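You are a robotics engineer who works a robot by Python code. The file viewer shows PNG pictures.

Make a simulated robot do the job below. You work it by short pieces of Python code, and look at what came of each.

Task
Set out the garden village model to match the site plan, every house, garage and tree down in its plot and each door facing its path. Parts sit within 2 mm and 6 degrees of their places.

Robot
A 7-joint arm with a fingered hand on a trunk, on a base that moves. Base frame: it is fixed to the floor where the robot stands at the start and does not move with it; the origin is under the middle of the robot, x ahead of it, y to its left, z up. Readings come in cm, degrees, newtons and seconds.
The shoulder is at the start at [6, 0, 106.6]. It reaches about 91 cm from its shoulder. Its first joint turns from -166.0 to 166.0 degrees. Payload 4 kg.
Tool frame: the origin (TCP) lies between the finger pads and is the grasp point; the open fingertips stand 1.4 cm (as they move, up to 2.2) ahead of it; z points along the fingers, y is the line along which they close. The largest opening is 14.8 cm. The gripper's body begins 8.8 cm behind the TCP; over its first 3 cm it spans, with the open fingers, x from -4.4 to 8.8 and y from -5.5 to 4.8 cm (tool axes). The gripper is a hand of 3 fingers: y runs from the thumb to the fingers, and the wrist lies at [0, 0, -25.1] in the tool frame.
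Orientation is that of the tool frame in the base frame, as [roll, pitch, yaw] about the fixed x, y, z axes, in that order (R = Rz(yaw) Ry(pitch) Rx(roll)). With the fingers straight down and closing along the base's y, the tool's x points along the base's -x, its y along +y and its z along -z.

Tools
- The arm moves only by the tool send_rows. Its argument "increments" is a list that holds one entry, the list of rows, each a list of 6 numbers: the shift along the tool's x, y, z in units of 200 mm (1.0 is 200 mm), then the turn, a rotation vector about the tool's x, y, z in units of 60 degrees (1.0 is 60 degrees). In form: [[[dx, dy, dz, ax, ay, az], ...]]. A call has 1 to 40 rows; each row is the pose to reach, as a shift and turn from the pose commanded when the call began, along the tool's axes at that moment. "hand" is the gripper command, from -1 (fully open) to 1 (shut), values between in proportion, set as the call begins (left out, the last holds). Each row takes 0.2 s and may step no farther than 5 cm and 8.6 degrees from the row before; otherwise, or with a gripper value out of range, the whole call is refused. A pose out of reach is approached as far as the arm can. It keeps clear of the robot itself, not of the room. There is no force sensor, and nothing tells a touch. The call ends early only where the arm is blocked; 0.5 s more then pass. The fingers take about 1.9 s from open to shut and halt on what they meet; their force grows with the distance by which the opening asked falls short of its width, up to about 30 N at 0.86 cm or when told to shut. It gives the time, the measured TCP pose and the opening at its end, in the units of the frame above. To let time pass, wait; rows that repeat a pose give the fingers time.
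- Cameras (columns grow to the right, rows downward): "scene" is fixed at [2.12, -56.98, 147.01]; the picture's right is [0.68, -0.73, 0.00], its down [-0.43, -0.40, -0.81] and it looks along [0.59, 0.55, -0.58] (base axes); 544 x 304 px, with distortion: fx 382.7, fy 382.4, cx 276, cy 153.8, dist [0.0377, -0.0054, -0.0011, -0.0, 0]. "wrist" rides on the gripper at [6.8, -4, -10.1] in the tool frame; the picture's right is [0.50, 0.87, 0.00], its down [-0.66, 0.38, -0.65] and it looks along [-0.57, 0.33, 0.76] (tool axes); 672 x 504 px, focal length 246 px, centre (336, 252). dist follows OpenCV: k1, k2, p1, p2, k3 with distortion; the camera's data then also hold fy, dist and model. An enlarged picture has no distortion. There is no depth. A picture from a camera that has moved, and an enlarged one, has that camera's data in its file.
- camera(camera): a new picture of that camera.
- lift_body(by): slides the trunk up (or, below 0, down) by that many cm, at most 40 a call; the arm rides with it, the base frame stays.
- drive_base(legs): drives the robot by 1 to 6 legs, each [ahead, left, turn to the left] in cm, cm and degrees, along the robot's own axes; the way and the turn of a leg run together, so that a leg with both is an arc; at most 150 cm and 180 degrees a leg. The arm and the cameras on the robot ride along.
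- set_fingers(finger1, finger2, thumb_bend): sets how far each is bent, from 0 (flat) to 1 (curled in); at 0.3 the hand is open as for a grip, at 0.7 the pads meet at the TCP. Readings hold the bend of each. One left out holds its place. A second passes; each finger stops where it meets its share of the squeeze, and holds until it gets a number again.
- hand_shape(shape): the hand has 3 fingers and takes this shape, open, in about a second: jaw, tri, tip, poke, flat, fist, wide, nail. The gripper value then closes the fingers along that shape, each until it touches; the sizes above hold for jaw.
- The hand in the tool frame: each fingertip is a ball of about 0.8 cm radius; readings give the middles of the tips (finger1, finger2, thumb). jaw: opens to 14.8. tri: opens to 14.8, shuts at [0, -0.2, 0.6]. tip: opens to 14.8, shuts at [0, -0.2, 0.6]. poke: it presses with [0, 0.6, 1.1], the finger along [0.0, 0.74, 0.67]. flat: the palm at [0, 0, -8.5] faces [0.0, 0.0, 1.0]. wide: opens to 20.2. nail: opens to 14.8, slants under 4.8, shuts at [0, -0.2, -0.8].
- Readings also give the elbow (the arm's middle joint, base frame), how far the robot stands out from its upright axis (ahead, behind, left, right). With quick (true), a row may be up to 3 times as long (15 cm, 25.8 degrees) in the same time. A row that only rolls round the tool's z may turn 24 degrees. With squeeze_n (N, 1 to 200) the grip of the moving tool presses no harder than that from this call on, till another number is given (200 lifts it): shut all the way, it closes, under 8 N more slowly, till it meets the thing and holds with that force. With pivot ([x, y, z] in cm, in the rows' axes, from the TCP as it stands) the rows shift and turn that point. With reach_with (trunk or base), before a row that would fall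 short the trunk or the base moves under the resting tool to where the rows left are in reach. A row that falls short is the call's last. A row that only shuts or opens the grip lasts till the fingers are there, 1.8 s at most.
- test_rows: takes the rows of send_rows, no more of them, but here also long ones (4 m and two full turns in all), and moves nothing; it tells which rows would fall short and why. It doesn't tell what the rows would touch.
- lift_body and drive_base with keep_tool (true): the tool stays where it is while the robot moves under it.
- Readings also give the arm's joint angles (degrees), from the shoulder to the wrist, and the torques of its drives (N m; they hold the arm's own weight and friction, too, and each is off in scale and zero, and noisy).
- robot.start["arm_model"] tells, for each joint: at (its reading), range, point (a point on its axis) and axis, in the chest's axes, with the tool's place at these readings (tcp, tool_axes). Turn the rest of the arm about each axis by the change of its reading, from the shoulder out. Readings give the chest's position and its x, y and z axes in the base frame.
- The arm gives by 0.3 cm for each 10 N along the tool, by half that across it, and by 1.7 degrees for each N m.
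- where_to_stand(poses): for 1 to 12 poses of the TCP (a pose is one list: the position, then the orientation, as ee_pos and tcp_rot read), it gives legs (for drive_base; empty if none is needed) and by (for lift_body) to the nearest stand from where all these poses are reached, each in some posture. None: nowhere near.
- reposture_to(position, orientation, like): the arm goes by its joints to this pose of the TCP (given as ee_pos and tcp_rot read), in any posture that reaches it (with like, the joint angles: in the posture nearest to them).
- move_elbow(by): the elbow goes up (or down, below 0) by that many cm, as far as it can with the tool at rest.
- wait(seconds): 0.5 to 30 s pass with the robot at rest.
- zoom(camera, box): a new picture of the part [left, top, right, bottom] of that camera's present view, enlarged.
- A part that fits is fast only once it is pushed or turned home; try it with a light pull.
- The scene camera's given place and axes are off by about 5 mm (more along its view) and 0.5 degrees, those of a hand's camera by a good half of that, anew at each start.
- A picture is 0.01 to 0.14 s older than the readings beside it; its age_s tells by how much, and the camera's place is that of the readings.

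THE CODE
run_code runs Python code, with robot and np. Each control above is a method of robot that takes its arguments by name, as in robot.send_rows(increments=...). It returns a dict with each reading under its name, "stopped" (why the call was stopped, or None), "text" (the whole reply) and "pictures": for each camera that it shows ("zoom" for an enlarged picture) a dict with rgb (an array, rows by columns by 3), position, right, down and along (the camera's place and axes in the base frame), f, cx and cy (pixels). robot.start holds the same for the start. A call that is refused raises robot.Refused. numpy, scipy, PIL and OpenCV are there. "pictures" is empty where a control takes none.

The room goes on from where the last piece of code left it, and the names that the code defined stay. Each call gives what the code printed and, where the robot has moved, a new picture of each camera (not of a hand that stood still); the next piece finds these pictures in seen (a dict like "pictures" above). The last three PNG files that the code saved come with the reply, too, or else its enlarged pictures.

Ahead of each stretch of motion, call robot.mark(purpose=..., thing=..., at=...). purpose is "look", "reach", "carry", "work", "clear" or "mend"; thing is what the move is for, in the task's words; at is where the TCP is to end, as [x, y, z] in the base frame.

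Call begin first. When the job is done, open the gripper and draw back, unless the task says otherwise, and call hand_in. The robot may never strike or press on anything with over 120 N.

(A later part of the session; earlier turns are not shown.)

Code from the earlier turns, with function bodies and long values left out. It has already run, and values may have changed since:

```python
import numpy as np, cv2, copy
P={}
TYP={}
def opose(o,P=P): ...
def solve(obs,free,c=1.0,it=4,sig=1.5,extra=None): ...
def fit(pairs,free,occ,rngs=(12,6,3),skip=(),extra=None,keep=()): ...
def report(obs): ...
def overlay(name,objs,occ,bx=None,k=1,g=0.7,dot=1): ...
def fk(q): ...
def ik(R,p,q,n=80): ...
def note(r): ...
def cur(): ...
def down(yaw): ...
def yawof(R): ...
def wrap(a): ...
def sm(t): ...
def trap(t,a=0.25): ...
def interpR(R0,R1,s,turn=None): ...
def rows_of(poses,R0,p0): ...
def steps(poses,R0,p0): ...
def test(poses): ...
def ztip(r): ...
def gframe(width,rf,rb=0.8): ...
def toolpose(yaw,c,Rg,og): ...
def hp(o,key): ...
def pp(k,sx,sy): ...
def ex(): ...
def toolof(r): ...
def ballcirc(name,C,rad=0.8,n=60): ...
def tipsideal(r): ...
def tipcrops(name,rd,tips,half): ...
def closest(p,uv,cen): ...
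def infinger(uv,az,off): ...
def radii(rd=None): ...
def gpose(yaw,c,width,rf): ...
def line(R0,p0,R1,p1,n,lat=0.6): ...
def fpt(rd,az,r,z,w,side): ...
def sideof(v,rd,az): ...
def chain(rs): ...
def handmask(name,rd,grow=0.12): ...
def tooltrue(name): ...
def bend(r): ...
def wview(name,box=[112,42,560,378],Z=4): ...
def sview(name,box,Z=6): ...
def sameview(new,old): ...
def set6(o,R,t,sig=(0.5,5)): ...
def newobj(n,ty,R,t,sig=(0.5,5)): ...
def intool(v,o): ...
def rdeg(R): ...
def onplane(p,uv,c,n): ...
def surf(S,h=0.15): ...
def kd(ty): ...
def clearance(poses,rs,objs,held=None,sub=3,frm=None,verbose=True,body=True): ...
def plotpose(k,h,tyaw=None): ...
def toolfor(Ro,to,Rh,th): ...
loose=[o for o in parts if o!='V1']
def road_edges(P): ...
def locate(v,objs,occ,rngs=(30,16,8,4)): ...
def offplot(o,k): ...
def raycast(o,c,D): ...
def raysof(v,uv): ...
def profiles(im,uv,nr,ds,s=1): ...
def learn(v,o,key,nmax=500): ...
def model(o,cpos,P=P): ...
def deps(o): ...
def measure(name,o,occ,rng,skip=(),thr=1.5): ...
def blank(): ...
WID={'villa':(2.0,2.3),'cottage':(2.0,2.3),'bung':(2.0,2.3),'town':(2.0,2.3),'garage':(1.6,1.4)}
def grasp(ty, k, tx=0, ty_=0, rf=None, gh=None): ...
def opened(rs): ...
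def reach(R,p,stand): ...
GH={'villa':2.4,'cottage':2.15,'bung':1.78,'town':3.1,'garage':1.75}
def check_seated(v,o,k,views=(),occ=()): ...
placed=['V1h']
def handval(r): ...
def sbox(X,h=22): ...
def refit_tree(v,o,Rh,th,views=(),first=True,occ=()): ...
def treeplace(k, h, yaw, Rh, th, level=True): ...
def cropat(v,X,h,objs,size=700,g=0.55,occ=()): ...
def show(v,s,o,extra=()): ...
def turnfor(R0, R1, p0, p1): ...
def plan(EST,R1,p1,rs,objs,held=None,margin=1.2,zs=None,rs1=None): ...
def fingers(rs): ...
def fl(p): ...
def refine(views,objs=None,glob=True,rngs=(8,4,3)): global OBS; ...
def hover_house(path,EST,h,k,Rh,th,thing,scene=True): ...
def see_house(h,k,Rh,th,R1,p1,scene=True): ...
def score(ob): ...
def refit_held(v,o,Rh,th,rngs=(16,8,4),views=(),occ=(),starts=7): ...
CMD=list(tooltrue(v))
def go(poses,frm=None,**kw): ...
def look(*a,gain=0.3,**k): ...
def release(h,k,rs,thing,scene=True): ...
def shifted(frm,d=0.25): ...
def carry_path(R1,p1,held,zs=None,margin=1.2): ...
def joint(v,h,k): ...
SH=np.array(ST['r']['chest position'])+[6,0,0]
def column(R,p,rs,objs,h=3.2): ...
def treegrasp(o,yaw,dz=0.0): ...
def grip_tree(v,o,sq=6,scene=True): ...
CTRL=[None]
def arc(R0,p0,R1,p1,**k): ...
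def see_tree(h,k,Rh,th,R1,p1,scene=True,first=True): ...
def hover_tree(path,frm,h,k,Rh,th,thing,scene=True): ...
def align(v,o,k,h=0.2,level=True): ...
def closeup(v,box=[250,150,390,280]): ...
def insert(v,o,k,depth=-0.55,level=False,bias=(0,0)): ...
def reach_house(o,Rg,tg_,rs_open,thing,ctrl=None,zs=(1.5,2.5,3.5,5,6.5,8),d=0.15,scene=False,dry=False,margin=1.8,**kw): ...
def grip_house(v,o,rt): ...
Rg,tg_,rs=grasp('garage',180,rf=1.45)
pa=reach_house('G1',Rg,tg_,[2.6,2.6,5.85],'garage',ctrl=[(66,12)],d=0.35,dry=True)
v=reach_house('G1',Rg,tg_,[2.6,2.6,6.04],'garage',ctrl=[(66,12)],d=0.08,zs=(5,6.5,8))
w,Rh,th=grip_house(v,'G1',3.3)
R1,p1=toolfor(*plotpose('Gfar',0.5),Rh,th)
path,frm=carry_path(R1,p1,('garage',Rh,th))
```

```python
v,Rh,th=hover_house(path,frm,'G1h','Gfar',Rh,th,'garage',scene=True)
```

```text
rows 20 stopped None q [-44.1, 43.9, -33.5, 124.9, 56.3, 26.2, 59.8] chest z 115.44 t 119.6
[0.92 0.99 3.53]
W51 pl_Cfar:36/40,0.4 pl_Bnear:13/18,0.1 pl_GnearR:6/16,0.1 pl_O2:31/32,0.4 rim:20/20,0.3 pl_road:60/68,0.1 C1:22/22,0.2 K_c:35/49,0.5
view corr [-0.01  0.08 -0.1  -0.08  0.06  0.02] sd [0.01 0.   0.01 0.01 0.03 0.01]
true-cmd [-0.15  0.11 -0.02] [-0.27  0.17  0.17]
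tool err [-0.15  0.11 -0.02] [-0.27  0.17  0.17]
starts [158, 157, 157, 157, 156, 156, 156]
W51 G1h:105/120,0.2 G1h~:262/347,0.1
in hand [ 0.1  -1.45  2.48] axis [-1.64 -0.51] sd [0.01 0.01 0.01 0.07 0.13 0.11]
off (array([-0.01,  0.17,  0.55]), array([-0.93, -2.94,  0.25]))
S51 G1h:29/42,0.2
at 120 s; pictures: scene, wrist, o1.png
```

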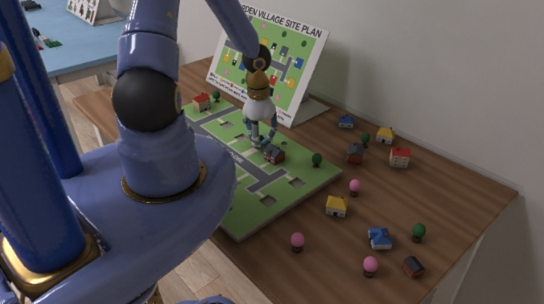

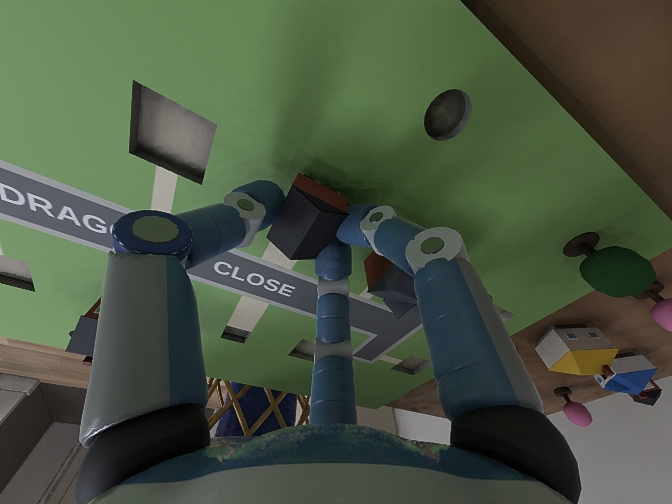

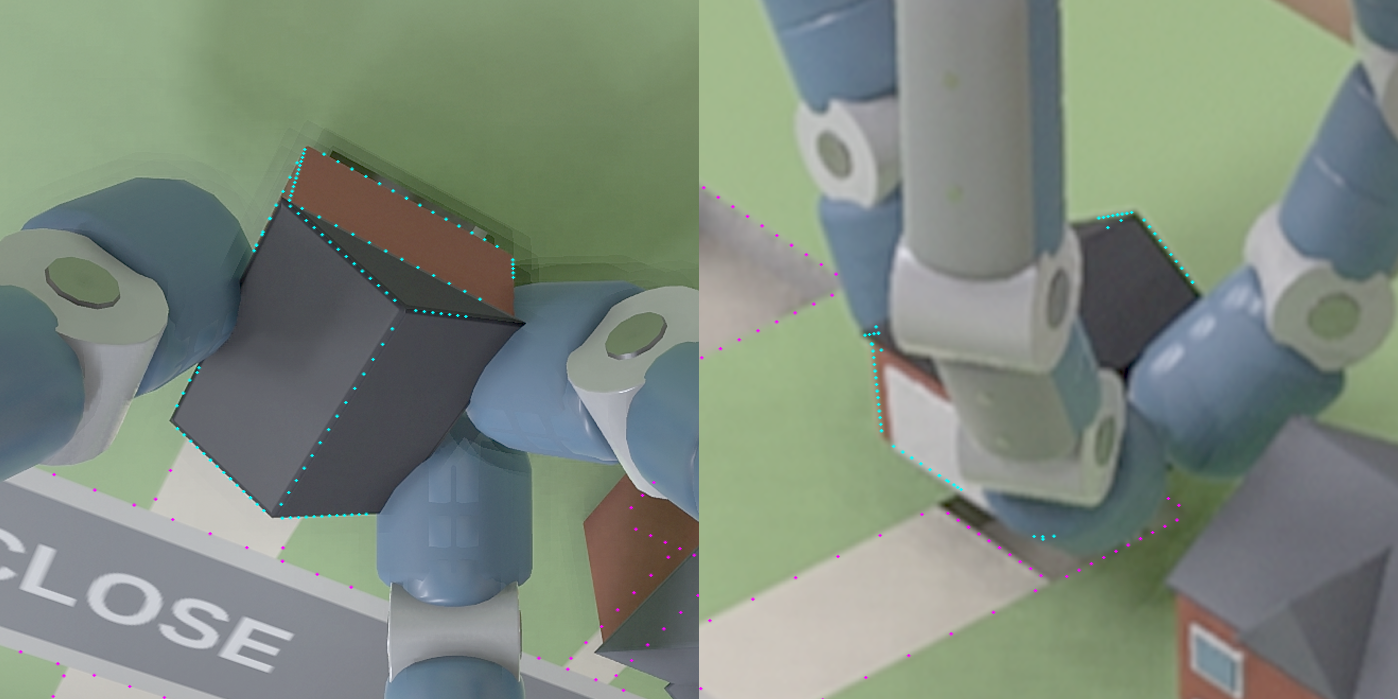

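```python
R1,p1=align(v,'G1h','Gfar',h=0.25); print(radii())
v,Rh,th=see_house('G1h','Gfar',Rh,th,R1,p1,scene=True)
```

```text
rows 4 stopped None q [-42.0, 45.3, -33.8, 122.5, 54.9, 30.5, 60.1] chest z 115.44 t 120.8
[0.92 0.99 3.53]
W52 pl_Cfar:35/40,0.3 pl_Bnear:15/23,0.1 pl_GnearR:15/25,0.1 pl_O2:30/32,0.3 rim:21/21,0.2 pl_road:66/73,0.2 K_c:10/17,0.4
view corr [-0.15  0.1  -0.08 -0.05  0.06  0.05] sd [0.01 0.01 0.01 0.02 0.03 0.01]
true-cmd [ 0.04 -0.01  0.06] [ 0.07 -0.08  0.01]
tool err [ 0.14 -0.08  0.07] [ 0.27 -0.2  -0.1 ]
starts [160, 159, 159, 159, 159, 159, 158]
W52 G1h:102/119,0.2 G1h~:268/347,0.1
in hand [ 0.1  -1.45  2.48] axis [-1.67 -0.53] sd [0.01 0.01 0.01 0.08 0.12 0.1 ]
off (array([ 0.16, -0.06,  0.33]), array([ 0.26, -0.21, -0.12]))
S52 G1h:27/39,0.5
at 121 s; pictures: scene, wrist, o1.png
```

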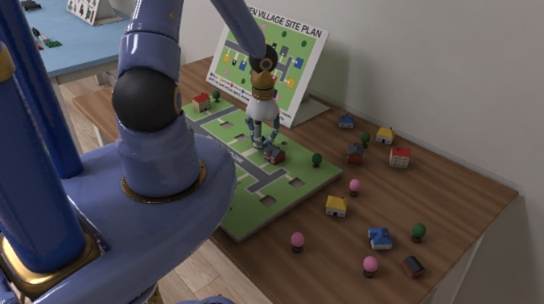

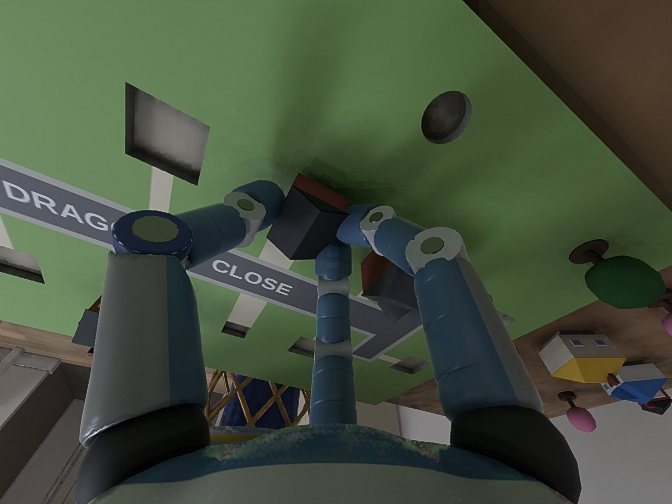

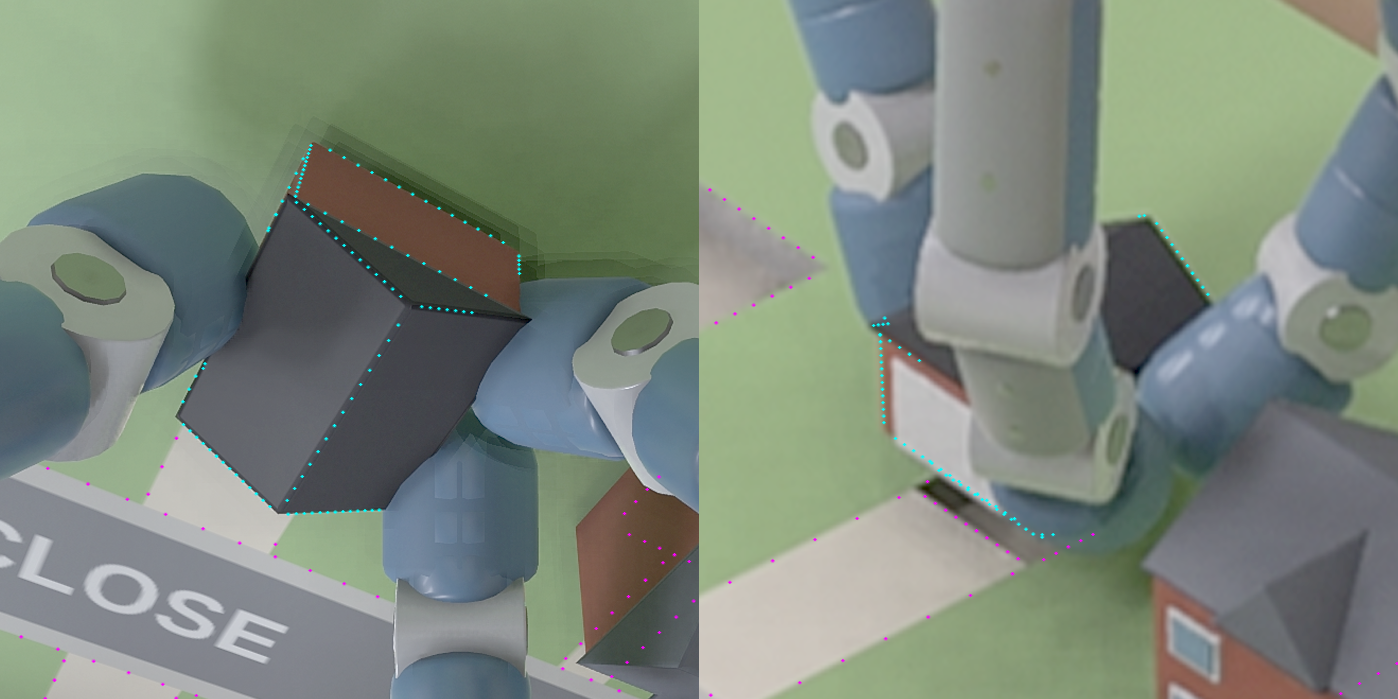

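```python
def nudge(v,o,k,h=0.12):
    EST=tooltrue(v); Rh,th=intool(v,o); Rp,tp=plotpose(k,h); R1=EST[0]; p1=tp-R1@th
    go([(R1,EST[1]+(p1-EST[1])*[0.8,0.8,0.4]),(R1,p1)],frm=EST); return R1,p1
R1,p1=nudge(v,'G1h','Gfar',0.13)
v,Rh,th=see_house('G1h','Gfar',Rh,th,R1,p1,scene=False)
```

```text
rows 2 stopped None q [-42.0, 45.3, -33.4, 122.8, 55.3, 30.0, 59.8] chest z 115.44 t 121.7
W53 pl_Cfar:35/40,0.2 pl_Bnear:14/22,0.2 pl_GnearR:14/24,0.2 pl_O2:30/32,0.3 rim:20/20,0.1 pl_road:66/72,0.2 K_c:6/10,0.5
view corr [-0.1   0.12 -0.   -0.01  0.13  0.08] sd [0.01 0.01 0.01 0.02 0.03 0.01]
true-cmd [-0.02 -0.    0.08] [ 0.06 -0.07  0.01]
tool err [-0.04  0.01  0.04] [ 0.01 -0.01  0.  ]
starts [160, 160, 160, 160, 160, 159, 159]
W53 G1h:104/121,0.2 G1h~:273/347,0.1
in hand [ 0.1  -1.45  2.48] axis [-1.67 -0.54] sd [0.01 0.01 0.01 0.07 0.12 0.1 ]
off (array([-0.04,  0.  ,  0.17]), array([ 0.26, -0.22, -0.12]))
at 122 s; pictures: scene, wrist, o1.png
```

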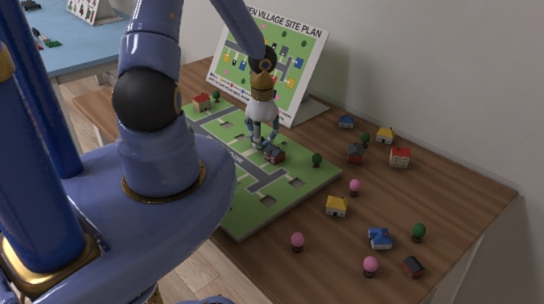

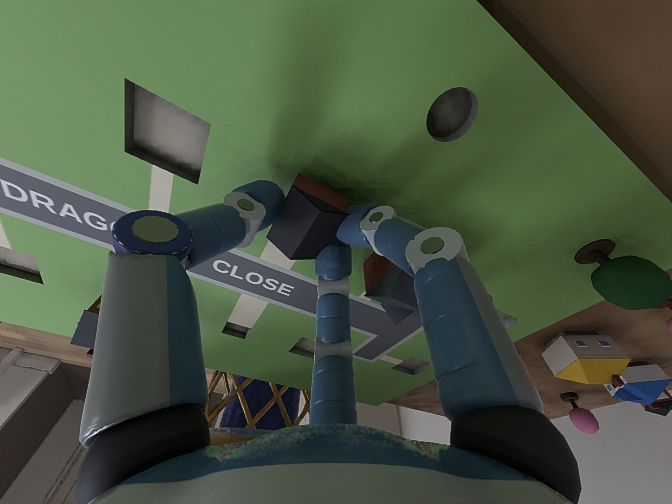

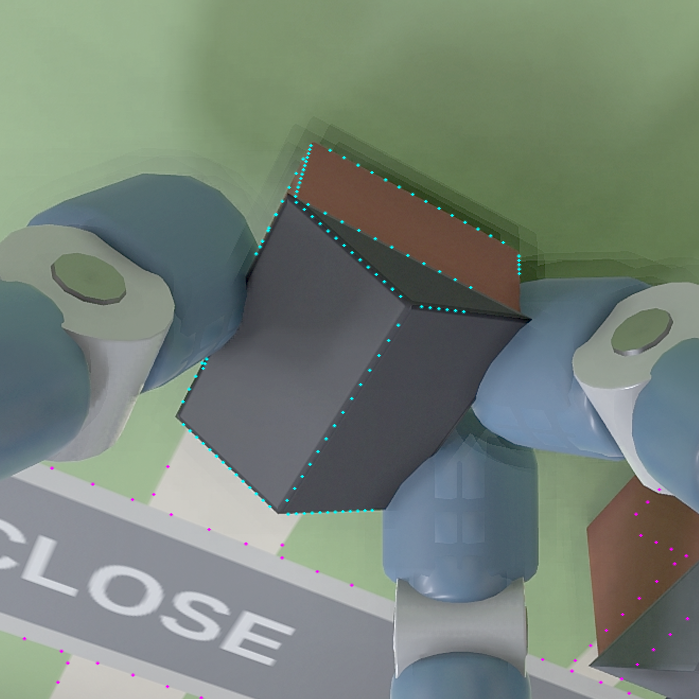

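```python
R1,p1=insert(v,'G1h','Gfar',depth=-0.55,bias=(-0.015,0))
v,Rh,th=see_house('G1h','Gfar',Rh,th,R1,p1,scene=True)
for k in (0,90,180,270):
    Rg,tg_,rs=grasp(TYP['V3'],k); Ra,pa_=toolfor(*opose('V3'),Rg,tg_); Rb,pb=toolfor(*plotpose('VfarL',-0.55),Rg,tg_)
    ro=[3.0,3.0,rs[2]+1.0]
    print(k,rs,rdeg(Ra@down(0).T)[2],rdeg(Rb@down(0).T)[2],'pick',column(Ra,pa_,ro,loose+placed),reach(Ra,pa_,SH),'place',column(Rb,pb,ro,placed+['G1h']),reach(Rb,pb,SH))
```

```text
rows 4 stopped None q [-41.1, 46.2, -32.2, 122.5, 56.3, 29.1, 58.9] chest z 115.44 t 122.7
W54 pl_Cfar:35/40,0.2 pl_Bnear:12/18,0.3 pl_GnearR:4/10,0.4 pl_O2:30/32,0.2 rim:13/13,0.1 pl_road:56/63,0.2
view corr [-0.06  0.06  0.03 -0.01 -0.01 -0.03] sd [0.01 0.01 0.01 0.02 0.03 0.01]
true-cmd [-0.05  0.01  0.03] [ 0.03 -0.02 -0.01]
tool err [-0.04  0.01 -0.03] [-0.01  0.03 -0.02]
starts [152, 152, 152, 151, 151, 151, 150]
W54 G1h:103/119,0.3 G1h~:260/347,0.1
in hand [ 0.1  -1.45  2.47] axis [-1.59 -0.69] sd [0.01 0.01 0.01 0.08 0.13 0.11]
off (array([-0.05,  0.  , -0.57]), array([ 0.1 , -0.11,  0.1 ]))
S54 G1h:28/38,0.2
0 [1.7  1.7  5.05] -58.113939451484356 85.19952582947725 pick {'V3': 0.49} 52.79012001266744 place {'board': 1.16} 48.41085047180438
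90 [1.7  1.7  4.45] 31.886060548515644 175.19952582947727 pick {'V3': 0.38} 55.51484256369029 place {'board': 1.16} 47.958283399012
180 [1.7  1.7  5.05] 121.88606054851563 -94.80047417052273 pick {'V3': 0.49, 'O_c': 1.15} 55.70681431680562 place {'board': 1.16} 45.21528885049491
270 [1.7  1.7  4.45] -148.11393945148436 -4.800474170522742 pick {'V3': 0.38} 52.96988000182342 place {'board': 1.16} 45.66941911889335
at 123 s; pictures: scene, wrist, o1.png
```

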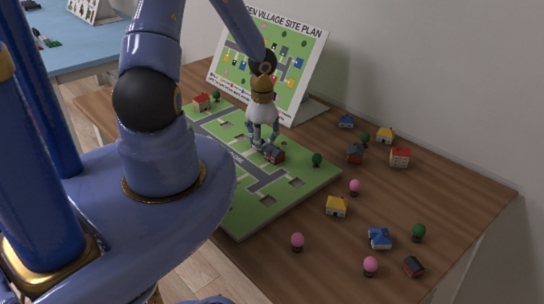

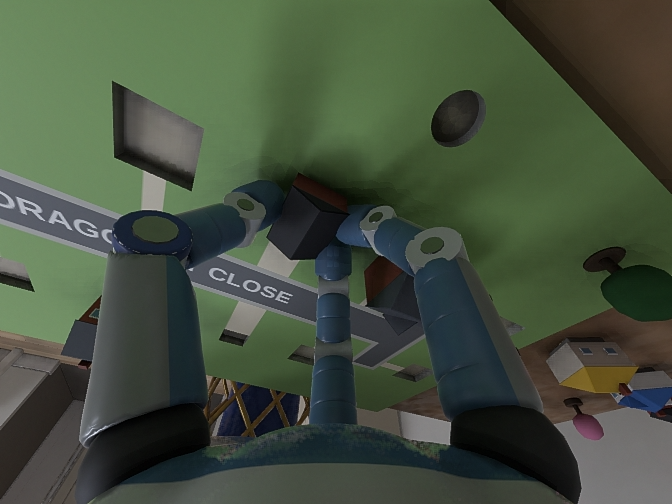

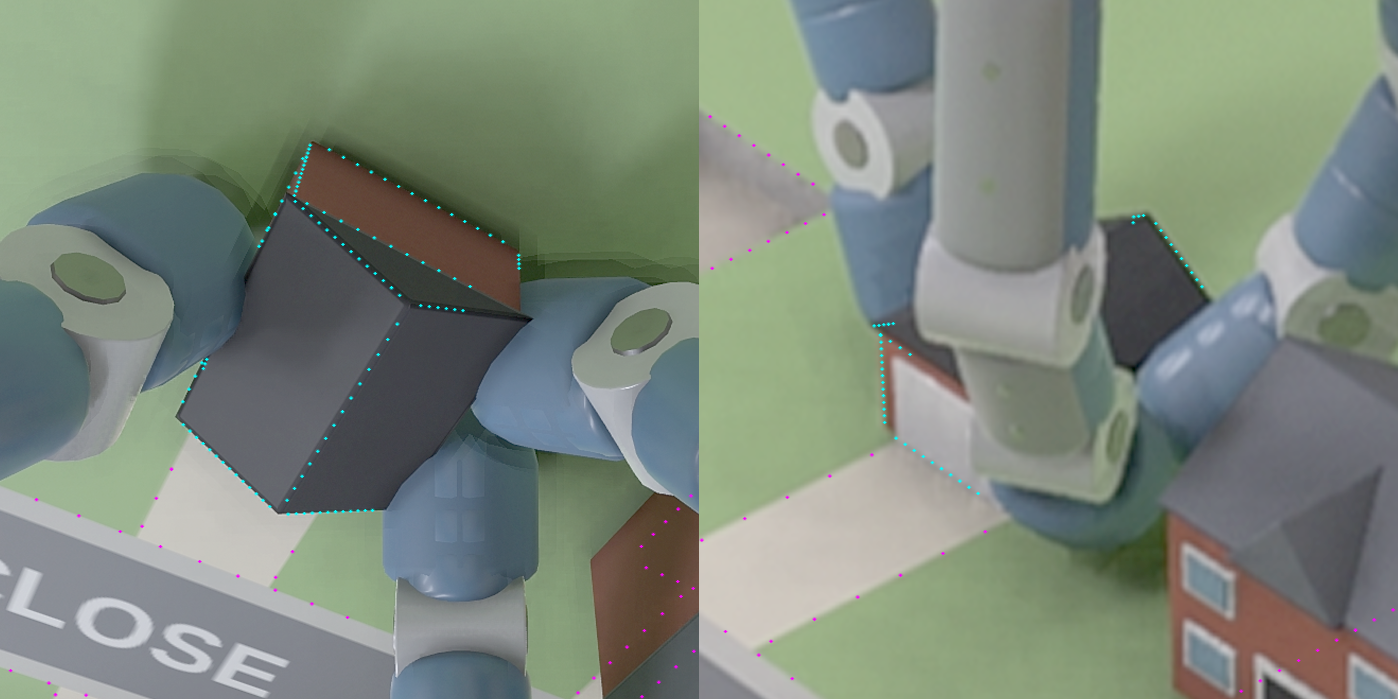

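```python
v=release('G1h','Gfar',[3.0,3.0,5.3],'garage'); print(radii())
print(column(*CMD,radii(),placed))
def seqtest(poses,step=60):
    # chain of poses with intermediate rows
    R0,p0=cur(); out=[]; Ra,pa_=R0,p0
    for R,p in poses:
        n=max(1,int(np.ceil(np.linalg.norm(rdeg(R@Ra.T))/step)))
        for t in np.linspace(0,1,n+1)[1:]: out.append((interpR(Ra,R,t),pa_+(p-pa_)*t))
        Ra,pa_=R,p
    return out
Rg,tg_,rs=grasp(TYP['V3'],90); A=toolfor(*opose('V3'),Rg,tg_); B=toolfor(*plotpose('VfarL',-0.55),Rg,tg_)
Rg2,tg2,rs2=grasp(TYP['C2'],0,ty_=10); C=toolfor(*opose('C2'),Rg2,tg2); print(C, reach(*C,SH))
Rg2,tg2,rs2=grasp(TYP['C2'],0,ty_=-10); C_=toolfor(*opose('C2'),Rg2,tg2); print(C_, reach(*C_,SH))
```

```text
fingers [1.83 1.9  5.45] [0.5  0.63 0.58] t 124.0
W55 pl_Cfar:28/30,0.4 pl_Bnear:12/14,0.3 pl_GnearR:4/10,0.3 pl_O2:30/32,0.2 rim:13/13,0.2 pl_road:51/58,0.1
view corr [-0.06  0.06  0.04 -0.   -0.02 -0.03] sd [0.01 0.01 0.01 0.02 0.03 0.01]
true-cmd [-0.05  0.02  0.03] [ 0.04 -0.03  0.01]
starts [198, 198, 197, 197]
W55 G1h:138/167,0.4 G1h~:330/347,0.1
in hand [ 0.13 -1.49  2.46] axis [-1.56 -0.7 ] sd [0.01 0.   0.01 0.06 0.1  0.1 ]
SEATED? Gfar (array([-0.04,  0.06, -0.56]), array([ 0.1 , -0.1 , -0.05]))
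[1.83 1.9  5.45]
{'G1h': 0.1, 'board': 0.43, 'V2h': 0.85}
(array([[-0.95, -0.27, -0.17],
       [-0.27,  0.96, -0.05],
       [ 0.17,  0.  , -0.98]]), array([ 97.54, -11.89,  82.91])) 71.96065895966498
(array([[-0.95, -0.27,  0.17],
       [-0.27,  0.96,  0.05],
       [-0.17,  0.  , -0.98]]), array([ 97.33, -11.95,  82.91])) 63.96919398915439
at 124 s; pictures: scene, wrist, o1.png
```

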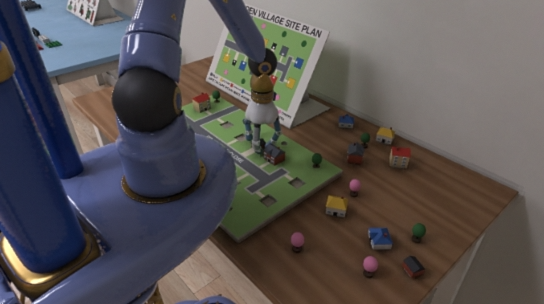

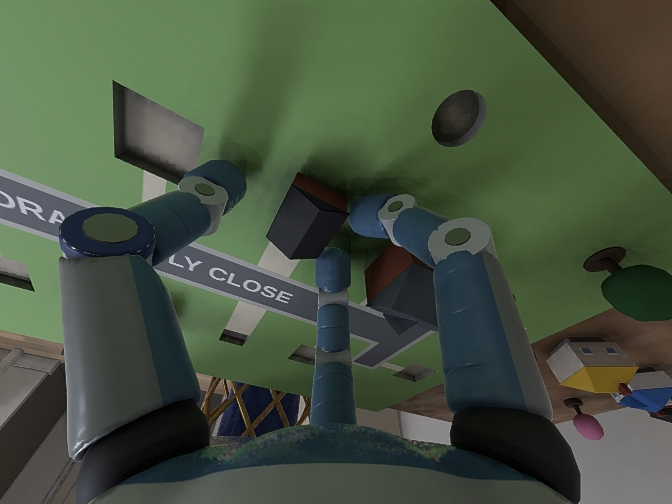

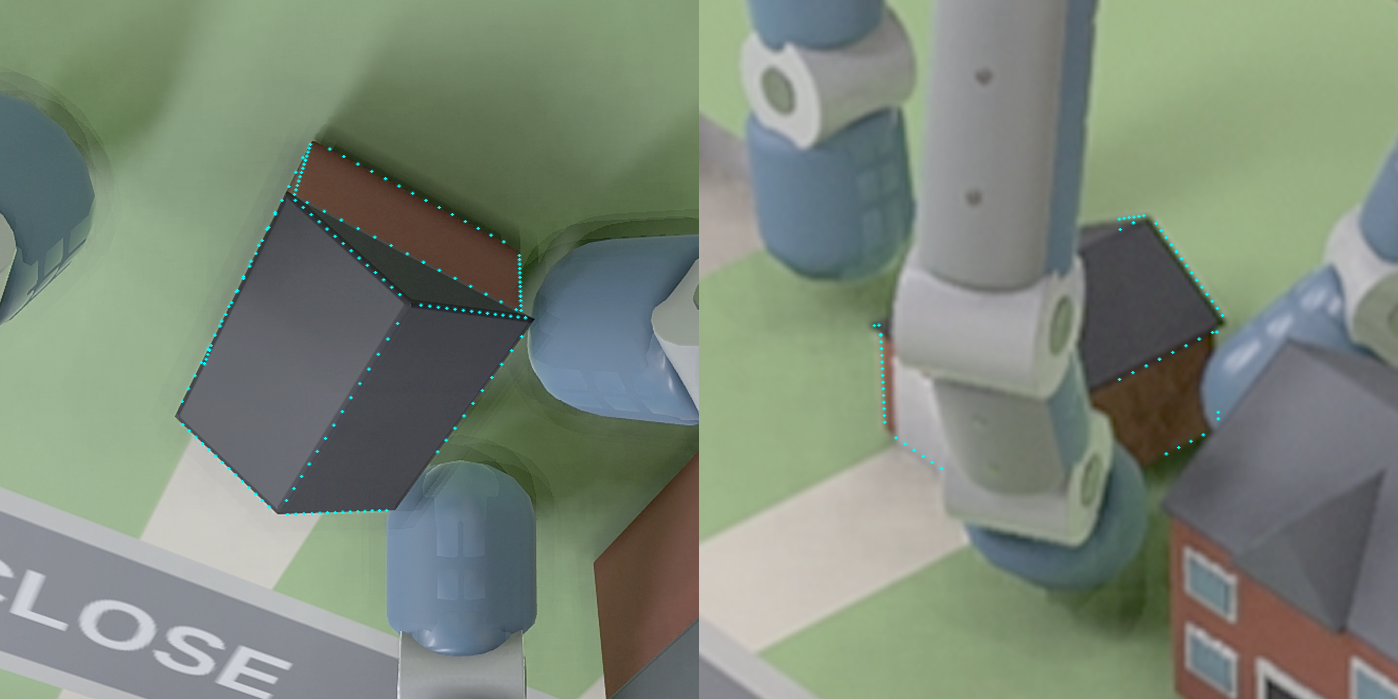

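```python
Rg2,tg2,rs2=grasp(TYP['C2'],0,ty_=-10); C=toolfor(*opose('C2'),Rg2,tg2); D=toolfor(*plotpose('Cfar',-0.55),Rg2,tg2)
Rg3,tg3,rs3=grasp(TYP['B2'],180,ty_=-6); E=toolfor(*opose('B2'),Rg3,tg3); print(reach(*E,SH))
r=robot.test_rows(increments=[rows_of(seqtest([A,B,C,D,E]),*cur())]); print(r['text'])
for rs_ in (radii(),[3,3,5.45]): print(column(*shifted(tuple(CMD),0.3),rs_,placed))
pa=reach_house('V3',Rg,tg_,[2.9,2.9,5.45],'villa',d=0.3,dry=True)
```

```text
63.120822871196054
every row is in reach
fingertips at the last pose, as now bent (base frame): [[94.1, 1.5, 81.9], [96.8, 3.3, 82.2], [98.8, -3.0, 82.0]]
{'G1h': 0.4, 'board': 0.42, 'V2h': 0.59}
{'board': 0.43, 'V2h': 0.6, 'G1h': 1.23}
plan: worst 0.02 dz 2.5 lead 0.45 tail 0.35 rows 12 turn 37 j7~-6 [4.4 5.6] {'V2h': (0.59, 0), 'board': (0.99, 0), 'G1h': (1.2, 0), 'V3': (1.29, 11)} reach 55.2
clear {'V3': (0.3, 13), 'V2h': (0.66, 0), 'board': (0.81, 0), 'G1h': (1.01, 0), 'O_c': (1.7, 14), 'table': (1.71, 14), 'O_bh': (1.98, 6)}
(np.float64(4.3655812207507045), np.float64(5.605091732704688)) [ 2.1  1.2  0.   0.   0.   0.   0.  -0.  -0.7 -1.2 -1.4 -1.  -0.6 -0.2]
at 124 s; pictures: scene, wrist
```

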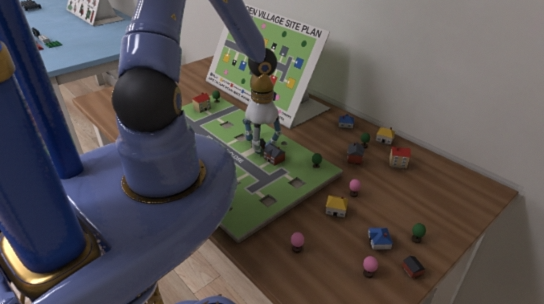

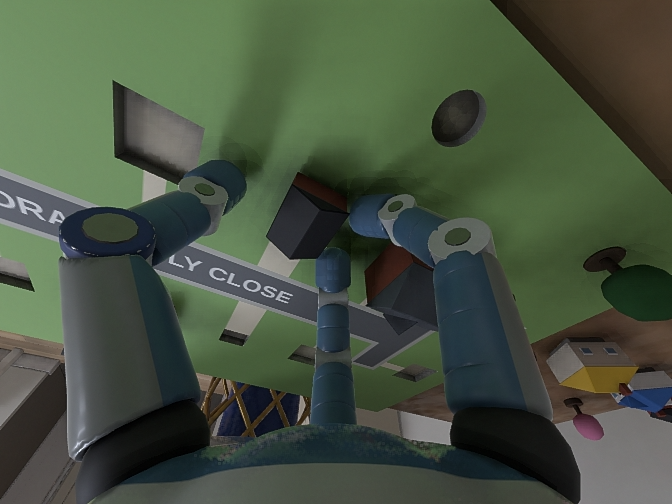

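```python
for rs_ in ([3,3,5.45],[3.5,3.5,5.45],[3,3,5.9]):
    for d in (-0.2,0,0.2): print(rs_,d,column(*shifted(A,d),rs_,loose+placed,h=5))
print(P['d_villa'],GH,WID)
```

```text
[3, 3, 5.45] -0.2 {'V3': 0.32, 'O_c': 1.59}
[3, 3, 5.45] 0 {'V3': 0.49}
[3, 3, 5.45] 0.2 {'V3': 0.57}
[3.5, 3.5, 5.45] -0.2 {'V3': 0.68, 'O_c': 1.4}
[3.5, 3.5, 5.45] 0 {'V3': 0.76, 'O_c': 1.48}
[3.5, 3.5, 5.45] 0.2 {'V3': 0.57, 'O_c': 1.56}
[3, 3, 5.9] -0.2 {'V3': 0.32, 'O_c': 1.59}
[3, 3, 5.9] 0 {'V3': 0.49}
[3, 3, 5.9] 0.2 {'V3': 0.67}
[1.99 2.29 3.4  4.9  2.4  0.11 1.71 0.6 ] {'villa': 2.4, 'cottage': 2.15, 'bung': 1.78, 'town': 3.1, 'garage': 1.75} {'villa': (2.0, 2.3), 'cottage': (2.0, 2.3), 'bung': (2.0, 2.3), 'town': (2.0, 2.3), 'garage': (1.6, 1.4)}
at 124 s; pictures: none, as the robot has not moved
```

```python
v=reach_house('V3',Rg,tg_+[0,-0.12,0],[2.9,2.9,5.45],'villa',d=0.3,zs=(3.5,5),scene=True)
```

```text
plan: worst 0.10 dz 3.5 lead 0.45 tail 0.35 rows 13 turn 37 j7~-6 [4.1 5.3] {'V2h': (0.58, 0), 'board': (0.87, 0), 'G1h': (1.18, 0), 'V3': (1.35, 12)} reach 55.3
clear {'V3': (0.42, 14), 'V2h': (0.62, 0), 'board': (0.72, 0), 'G1h': (1.0, 0), 'table': (1.71, 15), 'O_c': (1.74, 15)}
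(np.float64(4.142803339783152), np.float64(5.296888753212873)) [ 1.9  1.9  0.8  0.   0.   0.   0.   0.  -0.  -1.1 -1.6 -1.5 -1.1 -0.6 -0.2]
rows 16 stopped None q [-4.5, 63.9, -31.6, 78.6, 38.8, 48.5, 19.0] chest z 115.47 t 127.5
[2.94 2.98 5.45]
W56 pl_Bend:6/6,0.1 rim:6/6,0.1 C2:75/79,0.6 V3:136/145,0.2 T2:25/26,0.3 K_c:33/39,0.5 O_c:34/77,1.2
view corr [-0.01  0.11  0.07  0.02  0.03 -0.01] sd [0.   0.01 0.   0.03 0.02 0.01]
true-cmd [-0.    0.02  0.04] [0.01 0.14 0.14]
part off [0.   0.03 0.05]
at 128 s; pictures: scene, wrist, o1.png
```

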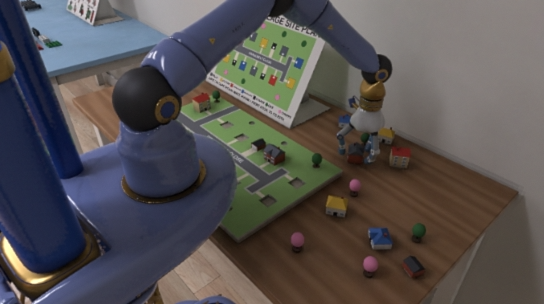

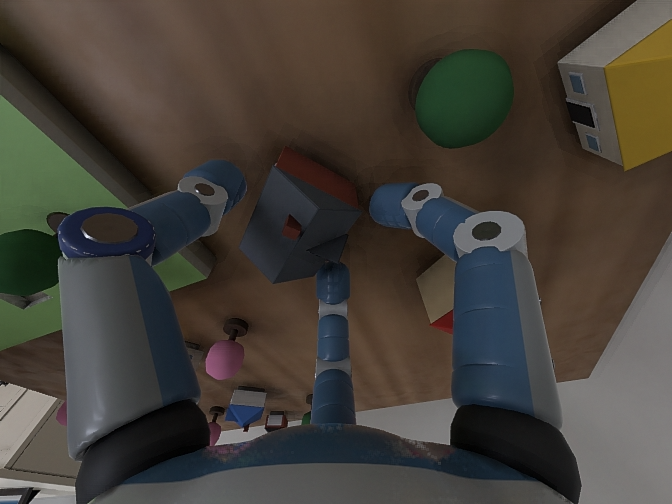

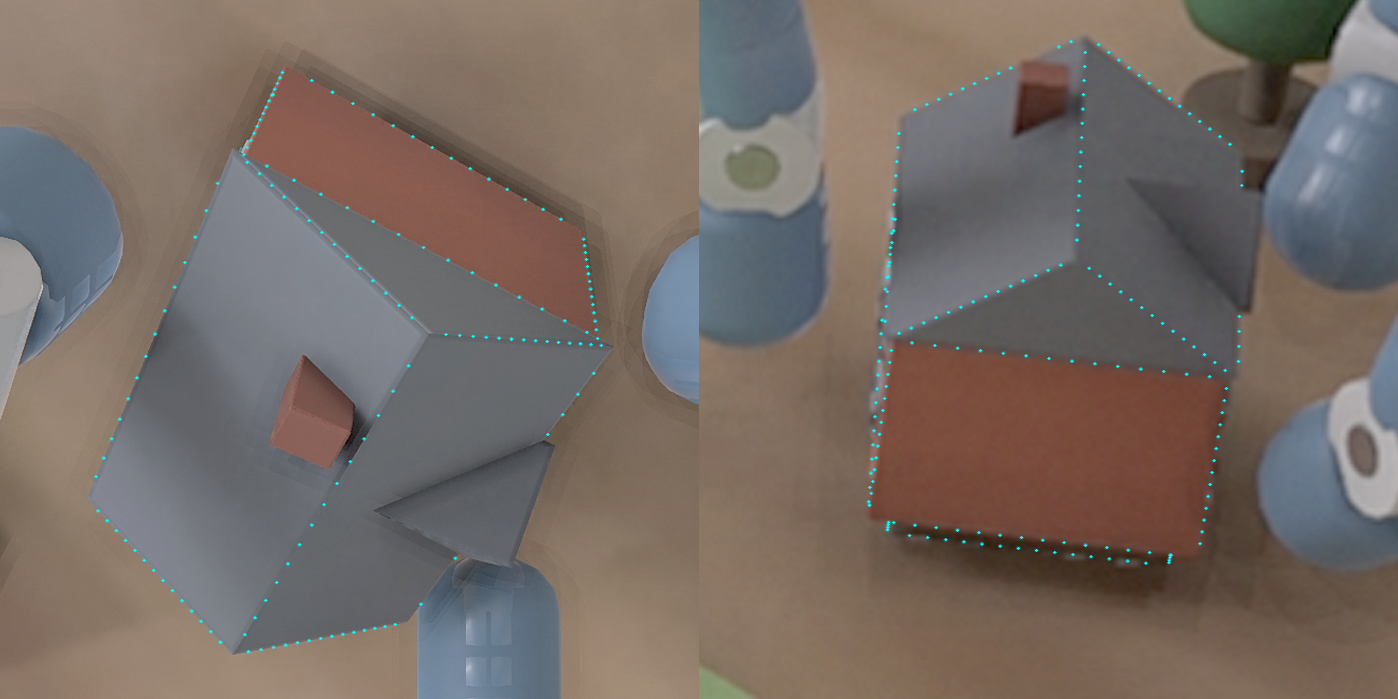

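```python
ob,sd=fit([(v,'O_c'),(v,'C2')],['o_O_c','o_C2'],loose+placed,rngs=(12,8,4,3),skip=(4,5)); report(ob); print(P['o_O_c'],P['o_C2'])
w,Rh,th=grip_house(v,'V3',4.33)
print(rdeg(Rh@Rg.T), th-tg_)
R1,p1=toolfor(*plotpose('VfarL',0.5),Rh,th); CTRL[0]=None
path,frm=carry_path(R1,p1,('villa',Rh,th),margin=1.5); print(steps(path,*frm))
for R,p in path: print(p,rdeg(R@down(0).T)[2].round(0))
```

```text
W56 O_c:39/77,0.6 C2:71/79,0.5
[ 91.04 -10.99   0.  ] [  98.    -13.94 -164.15]
fingers [2.06 2.15 4.37] [0.78 0.77 0.66] t 128.8
[1.67 1.73 4.37] [0.93 0.92 0.66]
starts [216, 216, 216, 216, 216, 216, 147]
W57 V3h:118/124,0.1 V3h~:413/500,0.2
in hand [ 0.02 -1.73  3.11] axis [-0.1  -0.05] sd [0.01 0.01 0.01 0.05 0.06 0.05]
[-0.05  0.1  -0.3 ] [0.02 0.07 0.06]
plan: worst 0.28 dz 3 lead 0.45 tail 0.35 rows 24 turn 143 j7~-72 [2.5 8. ] {'table*': (0.38, 0), 'board*': (0.95, 23)} reach 47.7
(np.float64(2.524134125667856), np.float64(7.9690900316988085))
[ 84.26 -14.32  84.05] 32.0
[ 84.25 -14.31  85.97] 32.0
[ 84.08 -13.81  87.93] 34.0
[ 83.63 -12.55  88.94] 38.0
[ 82.91 -10.52  88.95] 45.0
[82.07 -8.15 88.95] 53.0
[81.23 -5.77 88.95] 61.0
[80.39 -3.39 88.95] 69.0
[79.54 -1.01 88.95] 77.0
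[78.7   1.37 88.95] 84.0
[77.86  3.75 88.95] 92.0
[77.02  6.13 88.95] 100.0
[76.18  8.51 88.95] 108.0
[75.33 10.89 88.95] 116.0
[74.49 13.27 88.95] 124.0
[73.65 15.65 88.95] 132.0
[72.81 18.03 88.95] 140.0
[71.97 20.41 88.95] 148.0
[71.12 22.79 88.95] 156.0
[70.29 25.15 88.95] 164.0
[69.64 26.98 88.93] 170.0
[69.26 28.05 88.06] 174.0
[69.15 28.37 86.67] 175.0
[69.15 28.37 85.95] 175.0
[69.15 28.37 85.63] 175.0
[69.15 28.37 85.5 ] 175.0
at 129 s; pictures: scene, wrist, o1.png
```

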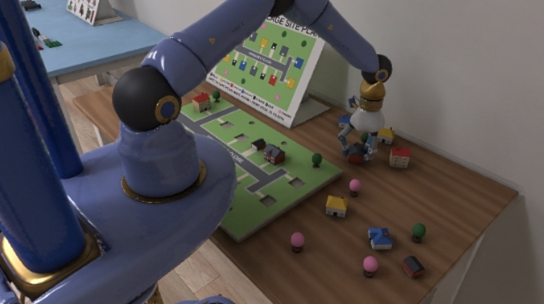

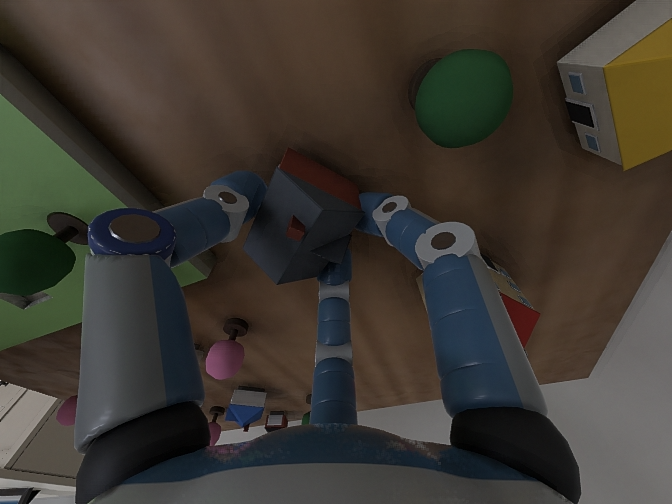

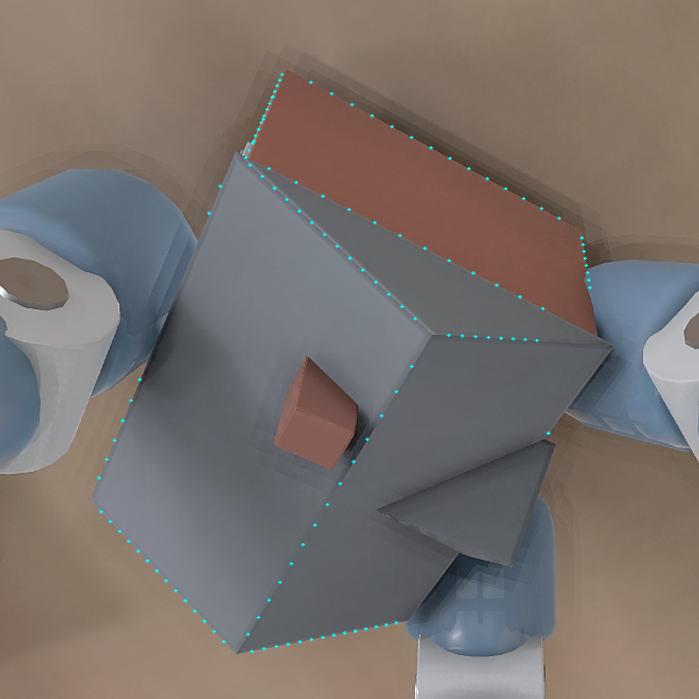

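```python
v,Rh,th=hover_house(path,frm,'V3h','VfarL',Rh,th,'villa',scene=True)
```

```text
rows 26 stopped None q [-38.7, 47.1, -2.2, 100.3, 2.5, 32.4, -50.0] chest z 115.4 t 134.8
[1.9  1.84 4.35]
W58 pl_Cfar:36/40,0.1 rim:18/23,0.2 pl_road:79/92,0.1
view corr [-0.05  0.11  0.01  0.06 -0.09 -0.04] sd [0.01 0.01 0.01 0.03 0.04 0.01]
true-cmd [ 0.07  0.02 -0.09] [-0.06 -0.22 -0.03]
tool err [ 0.07  0.02 -0.09] [-0.06 -0.22 -0.03]
starts [126, 126, 125, 106, 106, 94, 72]
W58 V3h:120/128,0.1 V3h~:68/500,0.7
in hand [ 0.02 -1.74  3.16] axis [-0.31  1.43] sd [0.01 0.01 0.01 0.07 0.09 0.06]
off (array([0.09, 0.02, 0.37]), array([-1.52, -0.01, -0.41]))
S58 V3h:81/85,0.6
at 135 s; pictures: scene, wrist, o1.png
```

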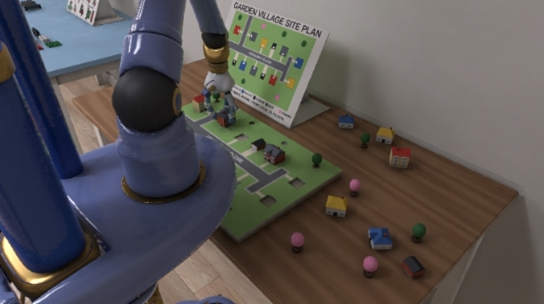

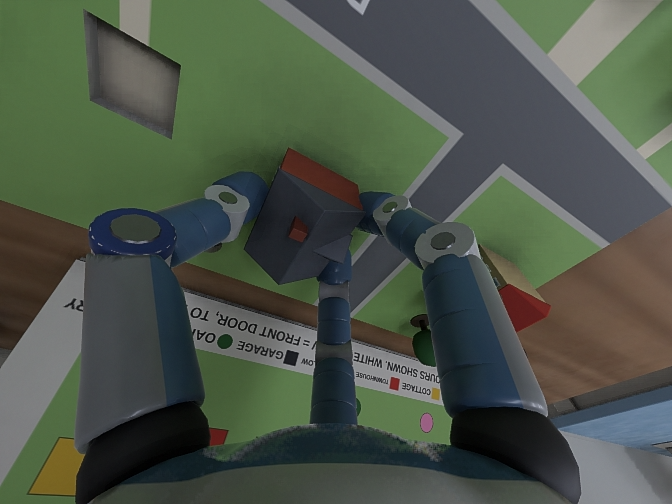

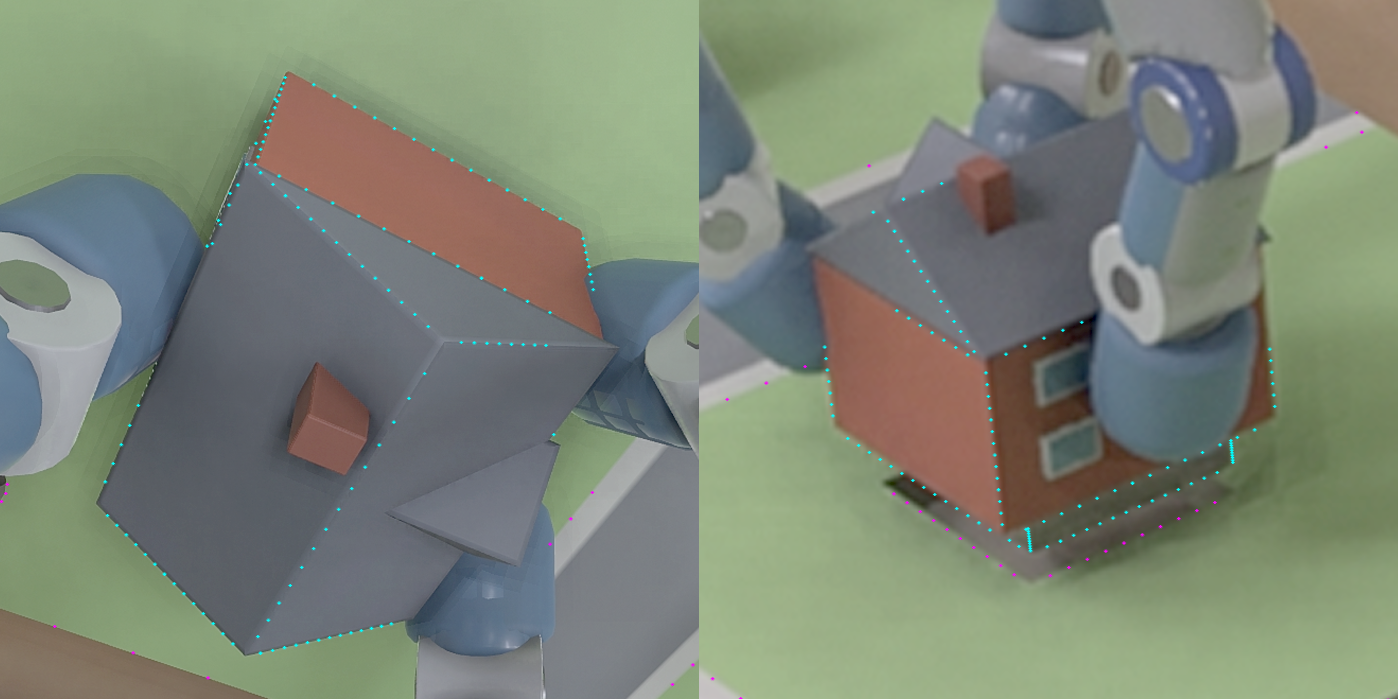

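```python
R1,p1=align(v,'V3h','VfarL',h=0.18); print(radii())
v,Rh,th=see_house('V3h','VfarL',Rh,th,R1,p1,scene=True)
```

```text
rows 4 stopped None q [-37.5, 46.8, -1.2, 101.5, 2.8, 30.9, -51.3] chest z 115.4 t 135.9
[1.9  1.84 4.35]
W59 pl_Cfar:36/40,0.2 pl_K1:4/5,1.3 rim:17/22,0.3 pl_road:81/94,0.2
view corr [ 0.   -0.05 -0.12 -0.04 -0.04 -0.02] sd [0.01 0.01 0.01 0.03 0.04 0.01]
true-cmd [ 0.04  0.01 -0.09] [-0.45 -0.12  0.08]
tool err [-0.01 -0.01 -0.02] [-0.4   0.03  0.09]
starts [127, 126, 126, 125, 125, 87, 67]
W59 V3h:119/128,0.1 V3h~:59/500,0.8
in hand [ 0.01 -1.74  3.16] axis [-0.3   1.49] sd [0.01 0.01 0.01 0.07 0.09 0.07]
off (array([-0.01, -0.03,  0.16]), array([-0.47, -0.02,  0.09]))
S59 V3h:79/85,0.6
at 136 s; pictures: scene, wrist, o1.png
```

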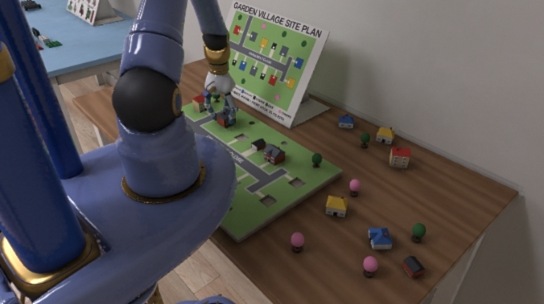

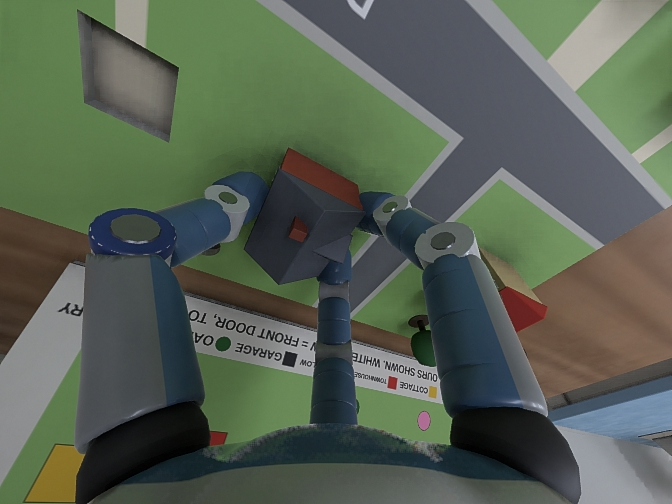

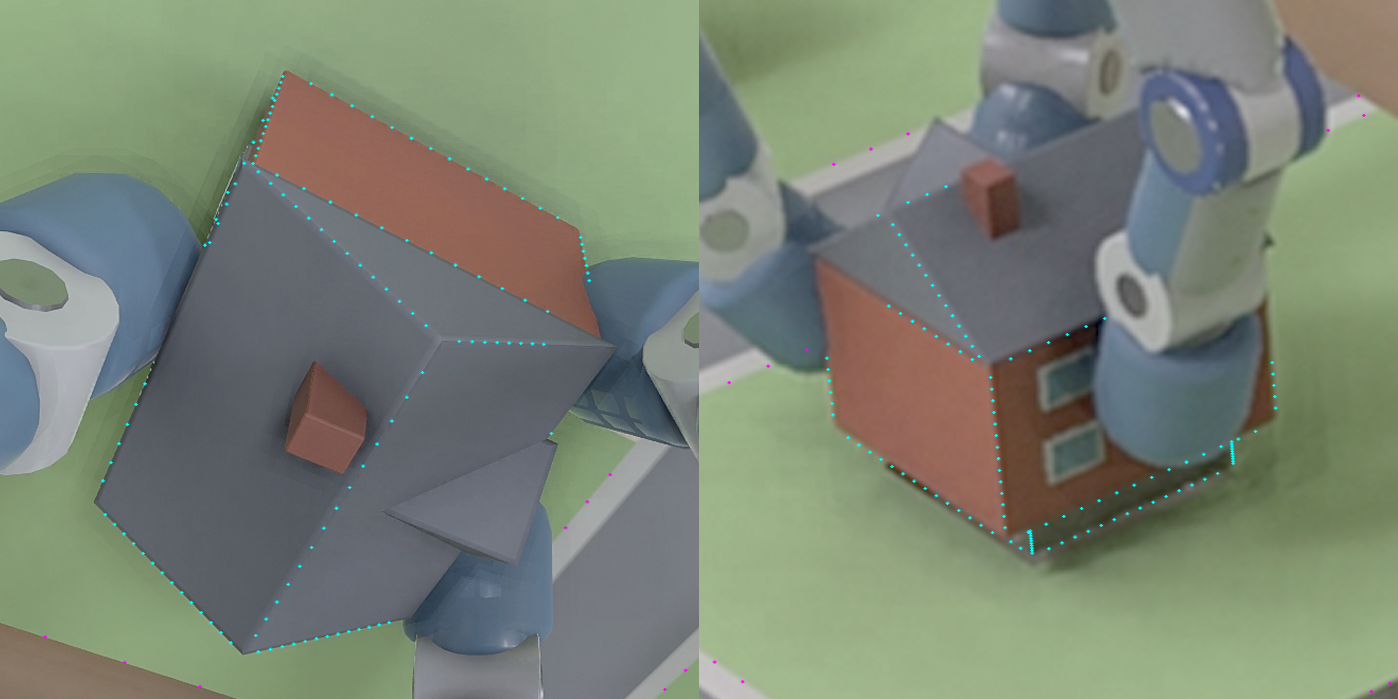

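```python
R1,p1=insert(v,'V3h','VfarL',depth=-0.55)
v,Rh,th=see_house('V3h','VfarL',Rh,th,R1,p1,scene=True)
for yaw in range(120,241,15):
    Ra,pa_=treegrasp('O_c',yaw); Rb,pb=treeplace('O2',-0.55,yaw,Ra.T,Ra.T@(opose('O_c')[1]-pa_))
    print(yaw,'pick',column(Ra,pa_,[3,3,3],[o for o in loose+placed if o!='O_c'],h=4),round(reach(Ra,pa_,SH),1),'place',column(Rb,pb,[2.85,2.85,6],placed))
```

```text
rows 4 stopped None q [-37.4, 47.7, -1.1, 101.3, 2.8, 30.1, -51.3] chest z 115.4 t 137.0
W60 pl_Cfar:36/40,0.2 pl_K1:7/9,1.3 rim:15/20,0.3 pl_road:79/90,0.2
view corr [-0.14 -0.07  0.02 -0.06 -0.05 -0.03] sd [0.01 0.01 0.01 0.03 0.04 0.01]
true-cmd [-0.   -0.03 -0.03] [-0.3  -0.09  0.06]
tool err [-0.03 -0.04  0.03] [ 0.01 -0.    0.  ]
starts [127, 126, 125, 124, 122, 119, 78]
W60 V3h:119/129,0.1 V3h~:59/500,0.8
in hand [ 0.01 -1.74  3.16] axis [-0.3   1.43] sd [0.01 0.01 0.01 0.07 0.09 0.07]
off (array([-0.03, -0.03, -0.52]), array([-0.39, -0.02,  0.09]))
S60 V3h:71/87,0.8
120 pick {'C2': 0.73} 61.3 place {'V2h': -0.6}
135 pick {'C2': 0.35} 61.3 place {'V2h': 0.45}
150 pick {'C2': 0.65} 61.3 place {}
165 pick {'C2': 1.35} 61.3 place {}
180 pick {} 61.4 place {}
195 pick {} 61.4 place {}
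210 pick {} 61.4 place {'V2h': 1.25}
225 pick {'C2': 1.21} 61.5 place {'V2h': 1.13}
240 pick {'C2': 0.54} 61.5 place {'V2h': 1.54}
at 137 s; pictures: scene, wrist, o1.png
```

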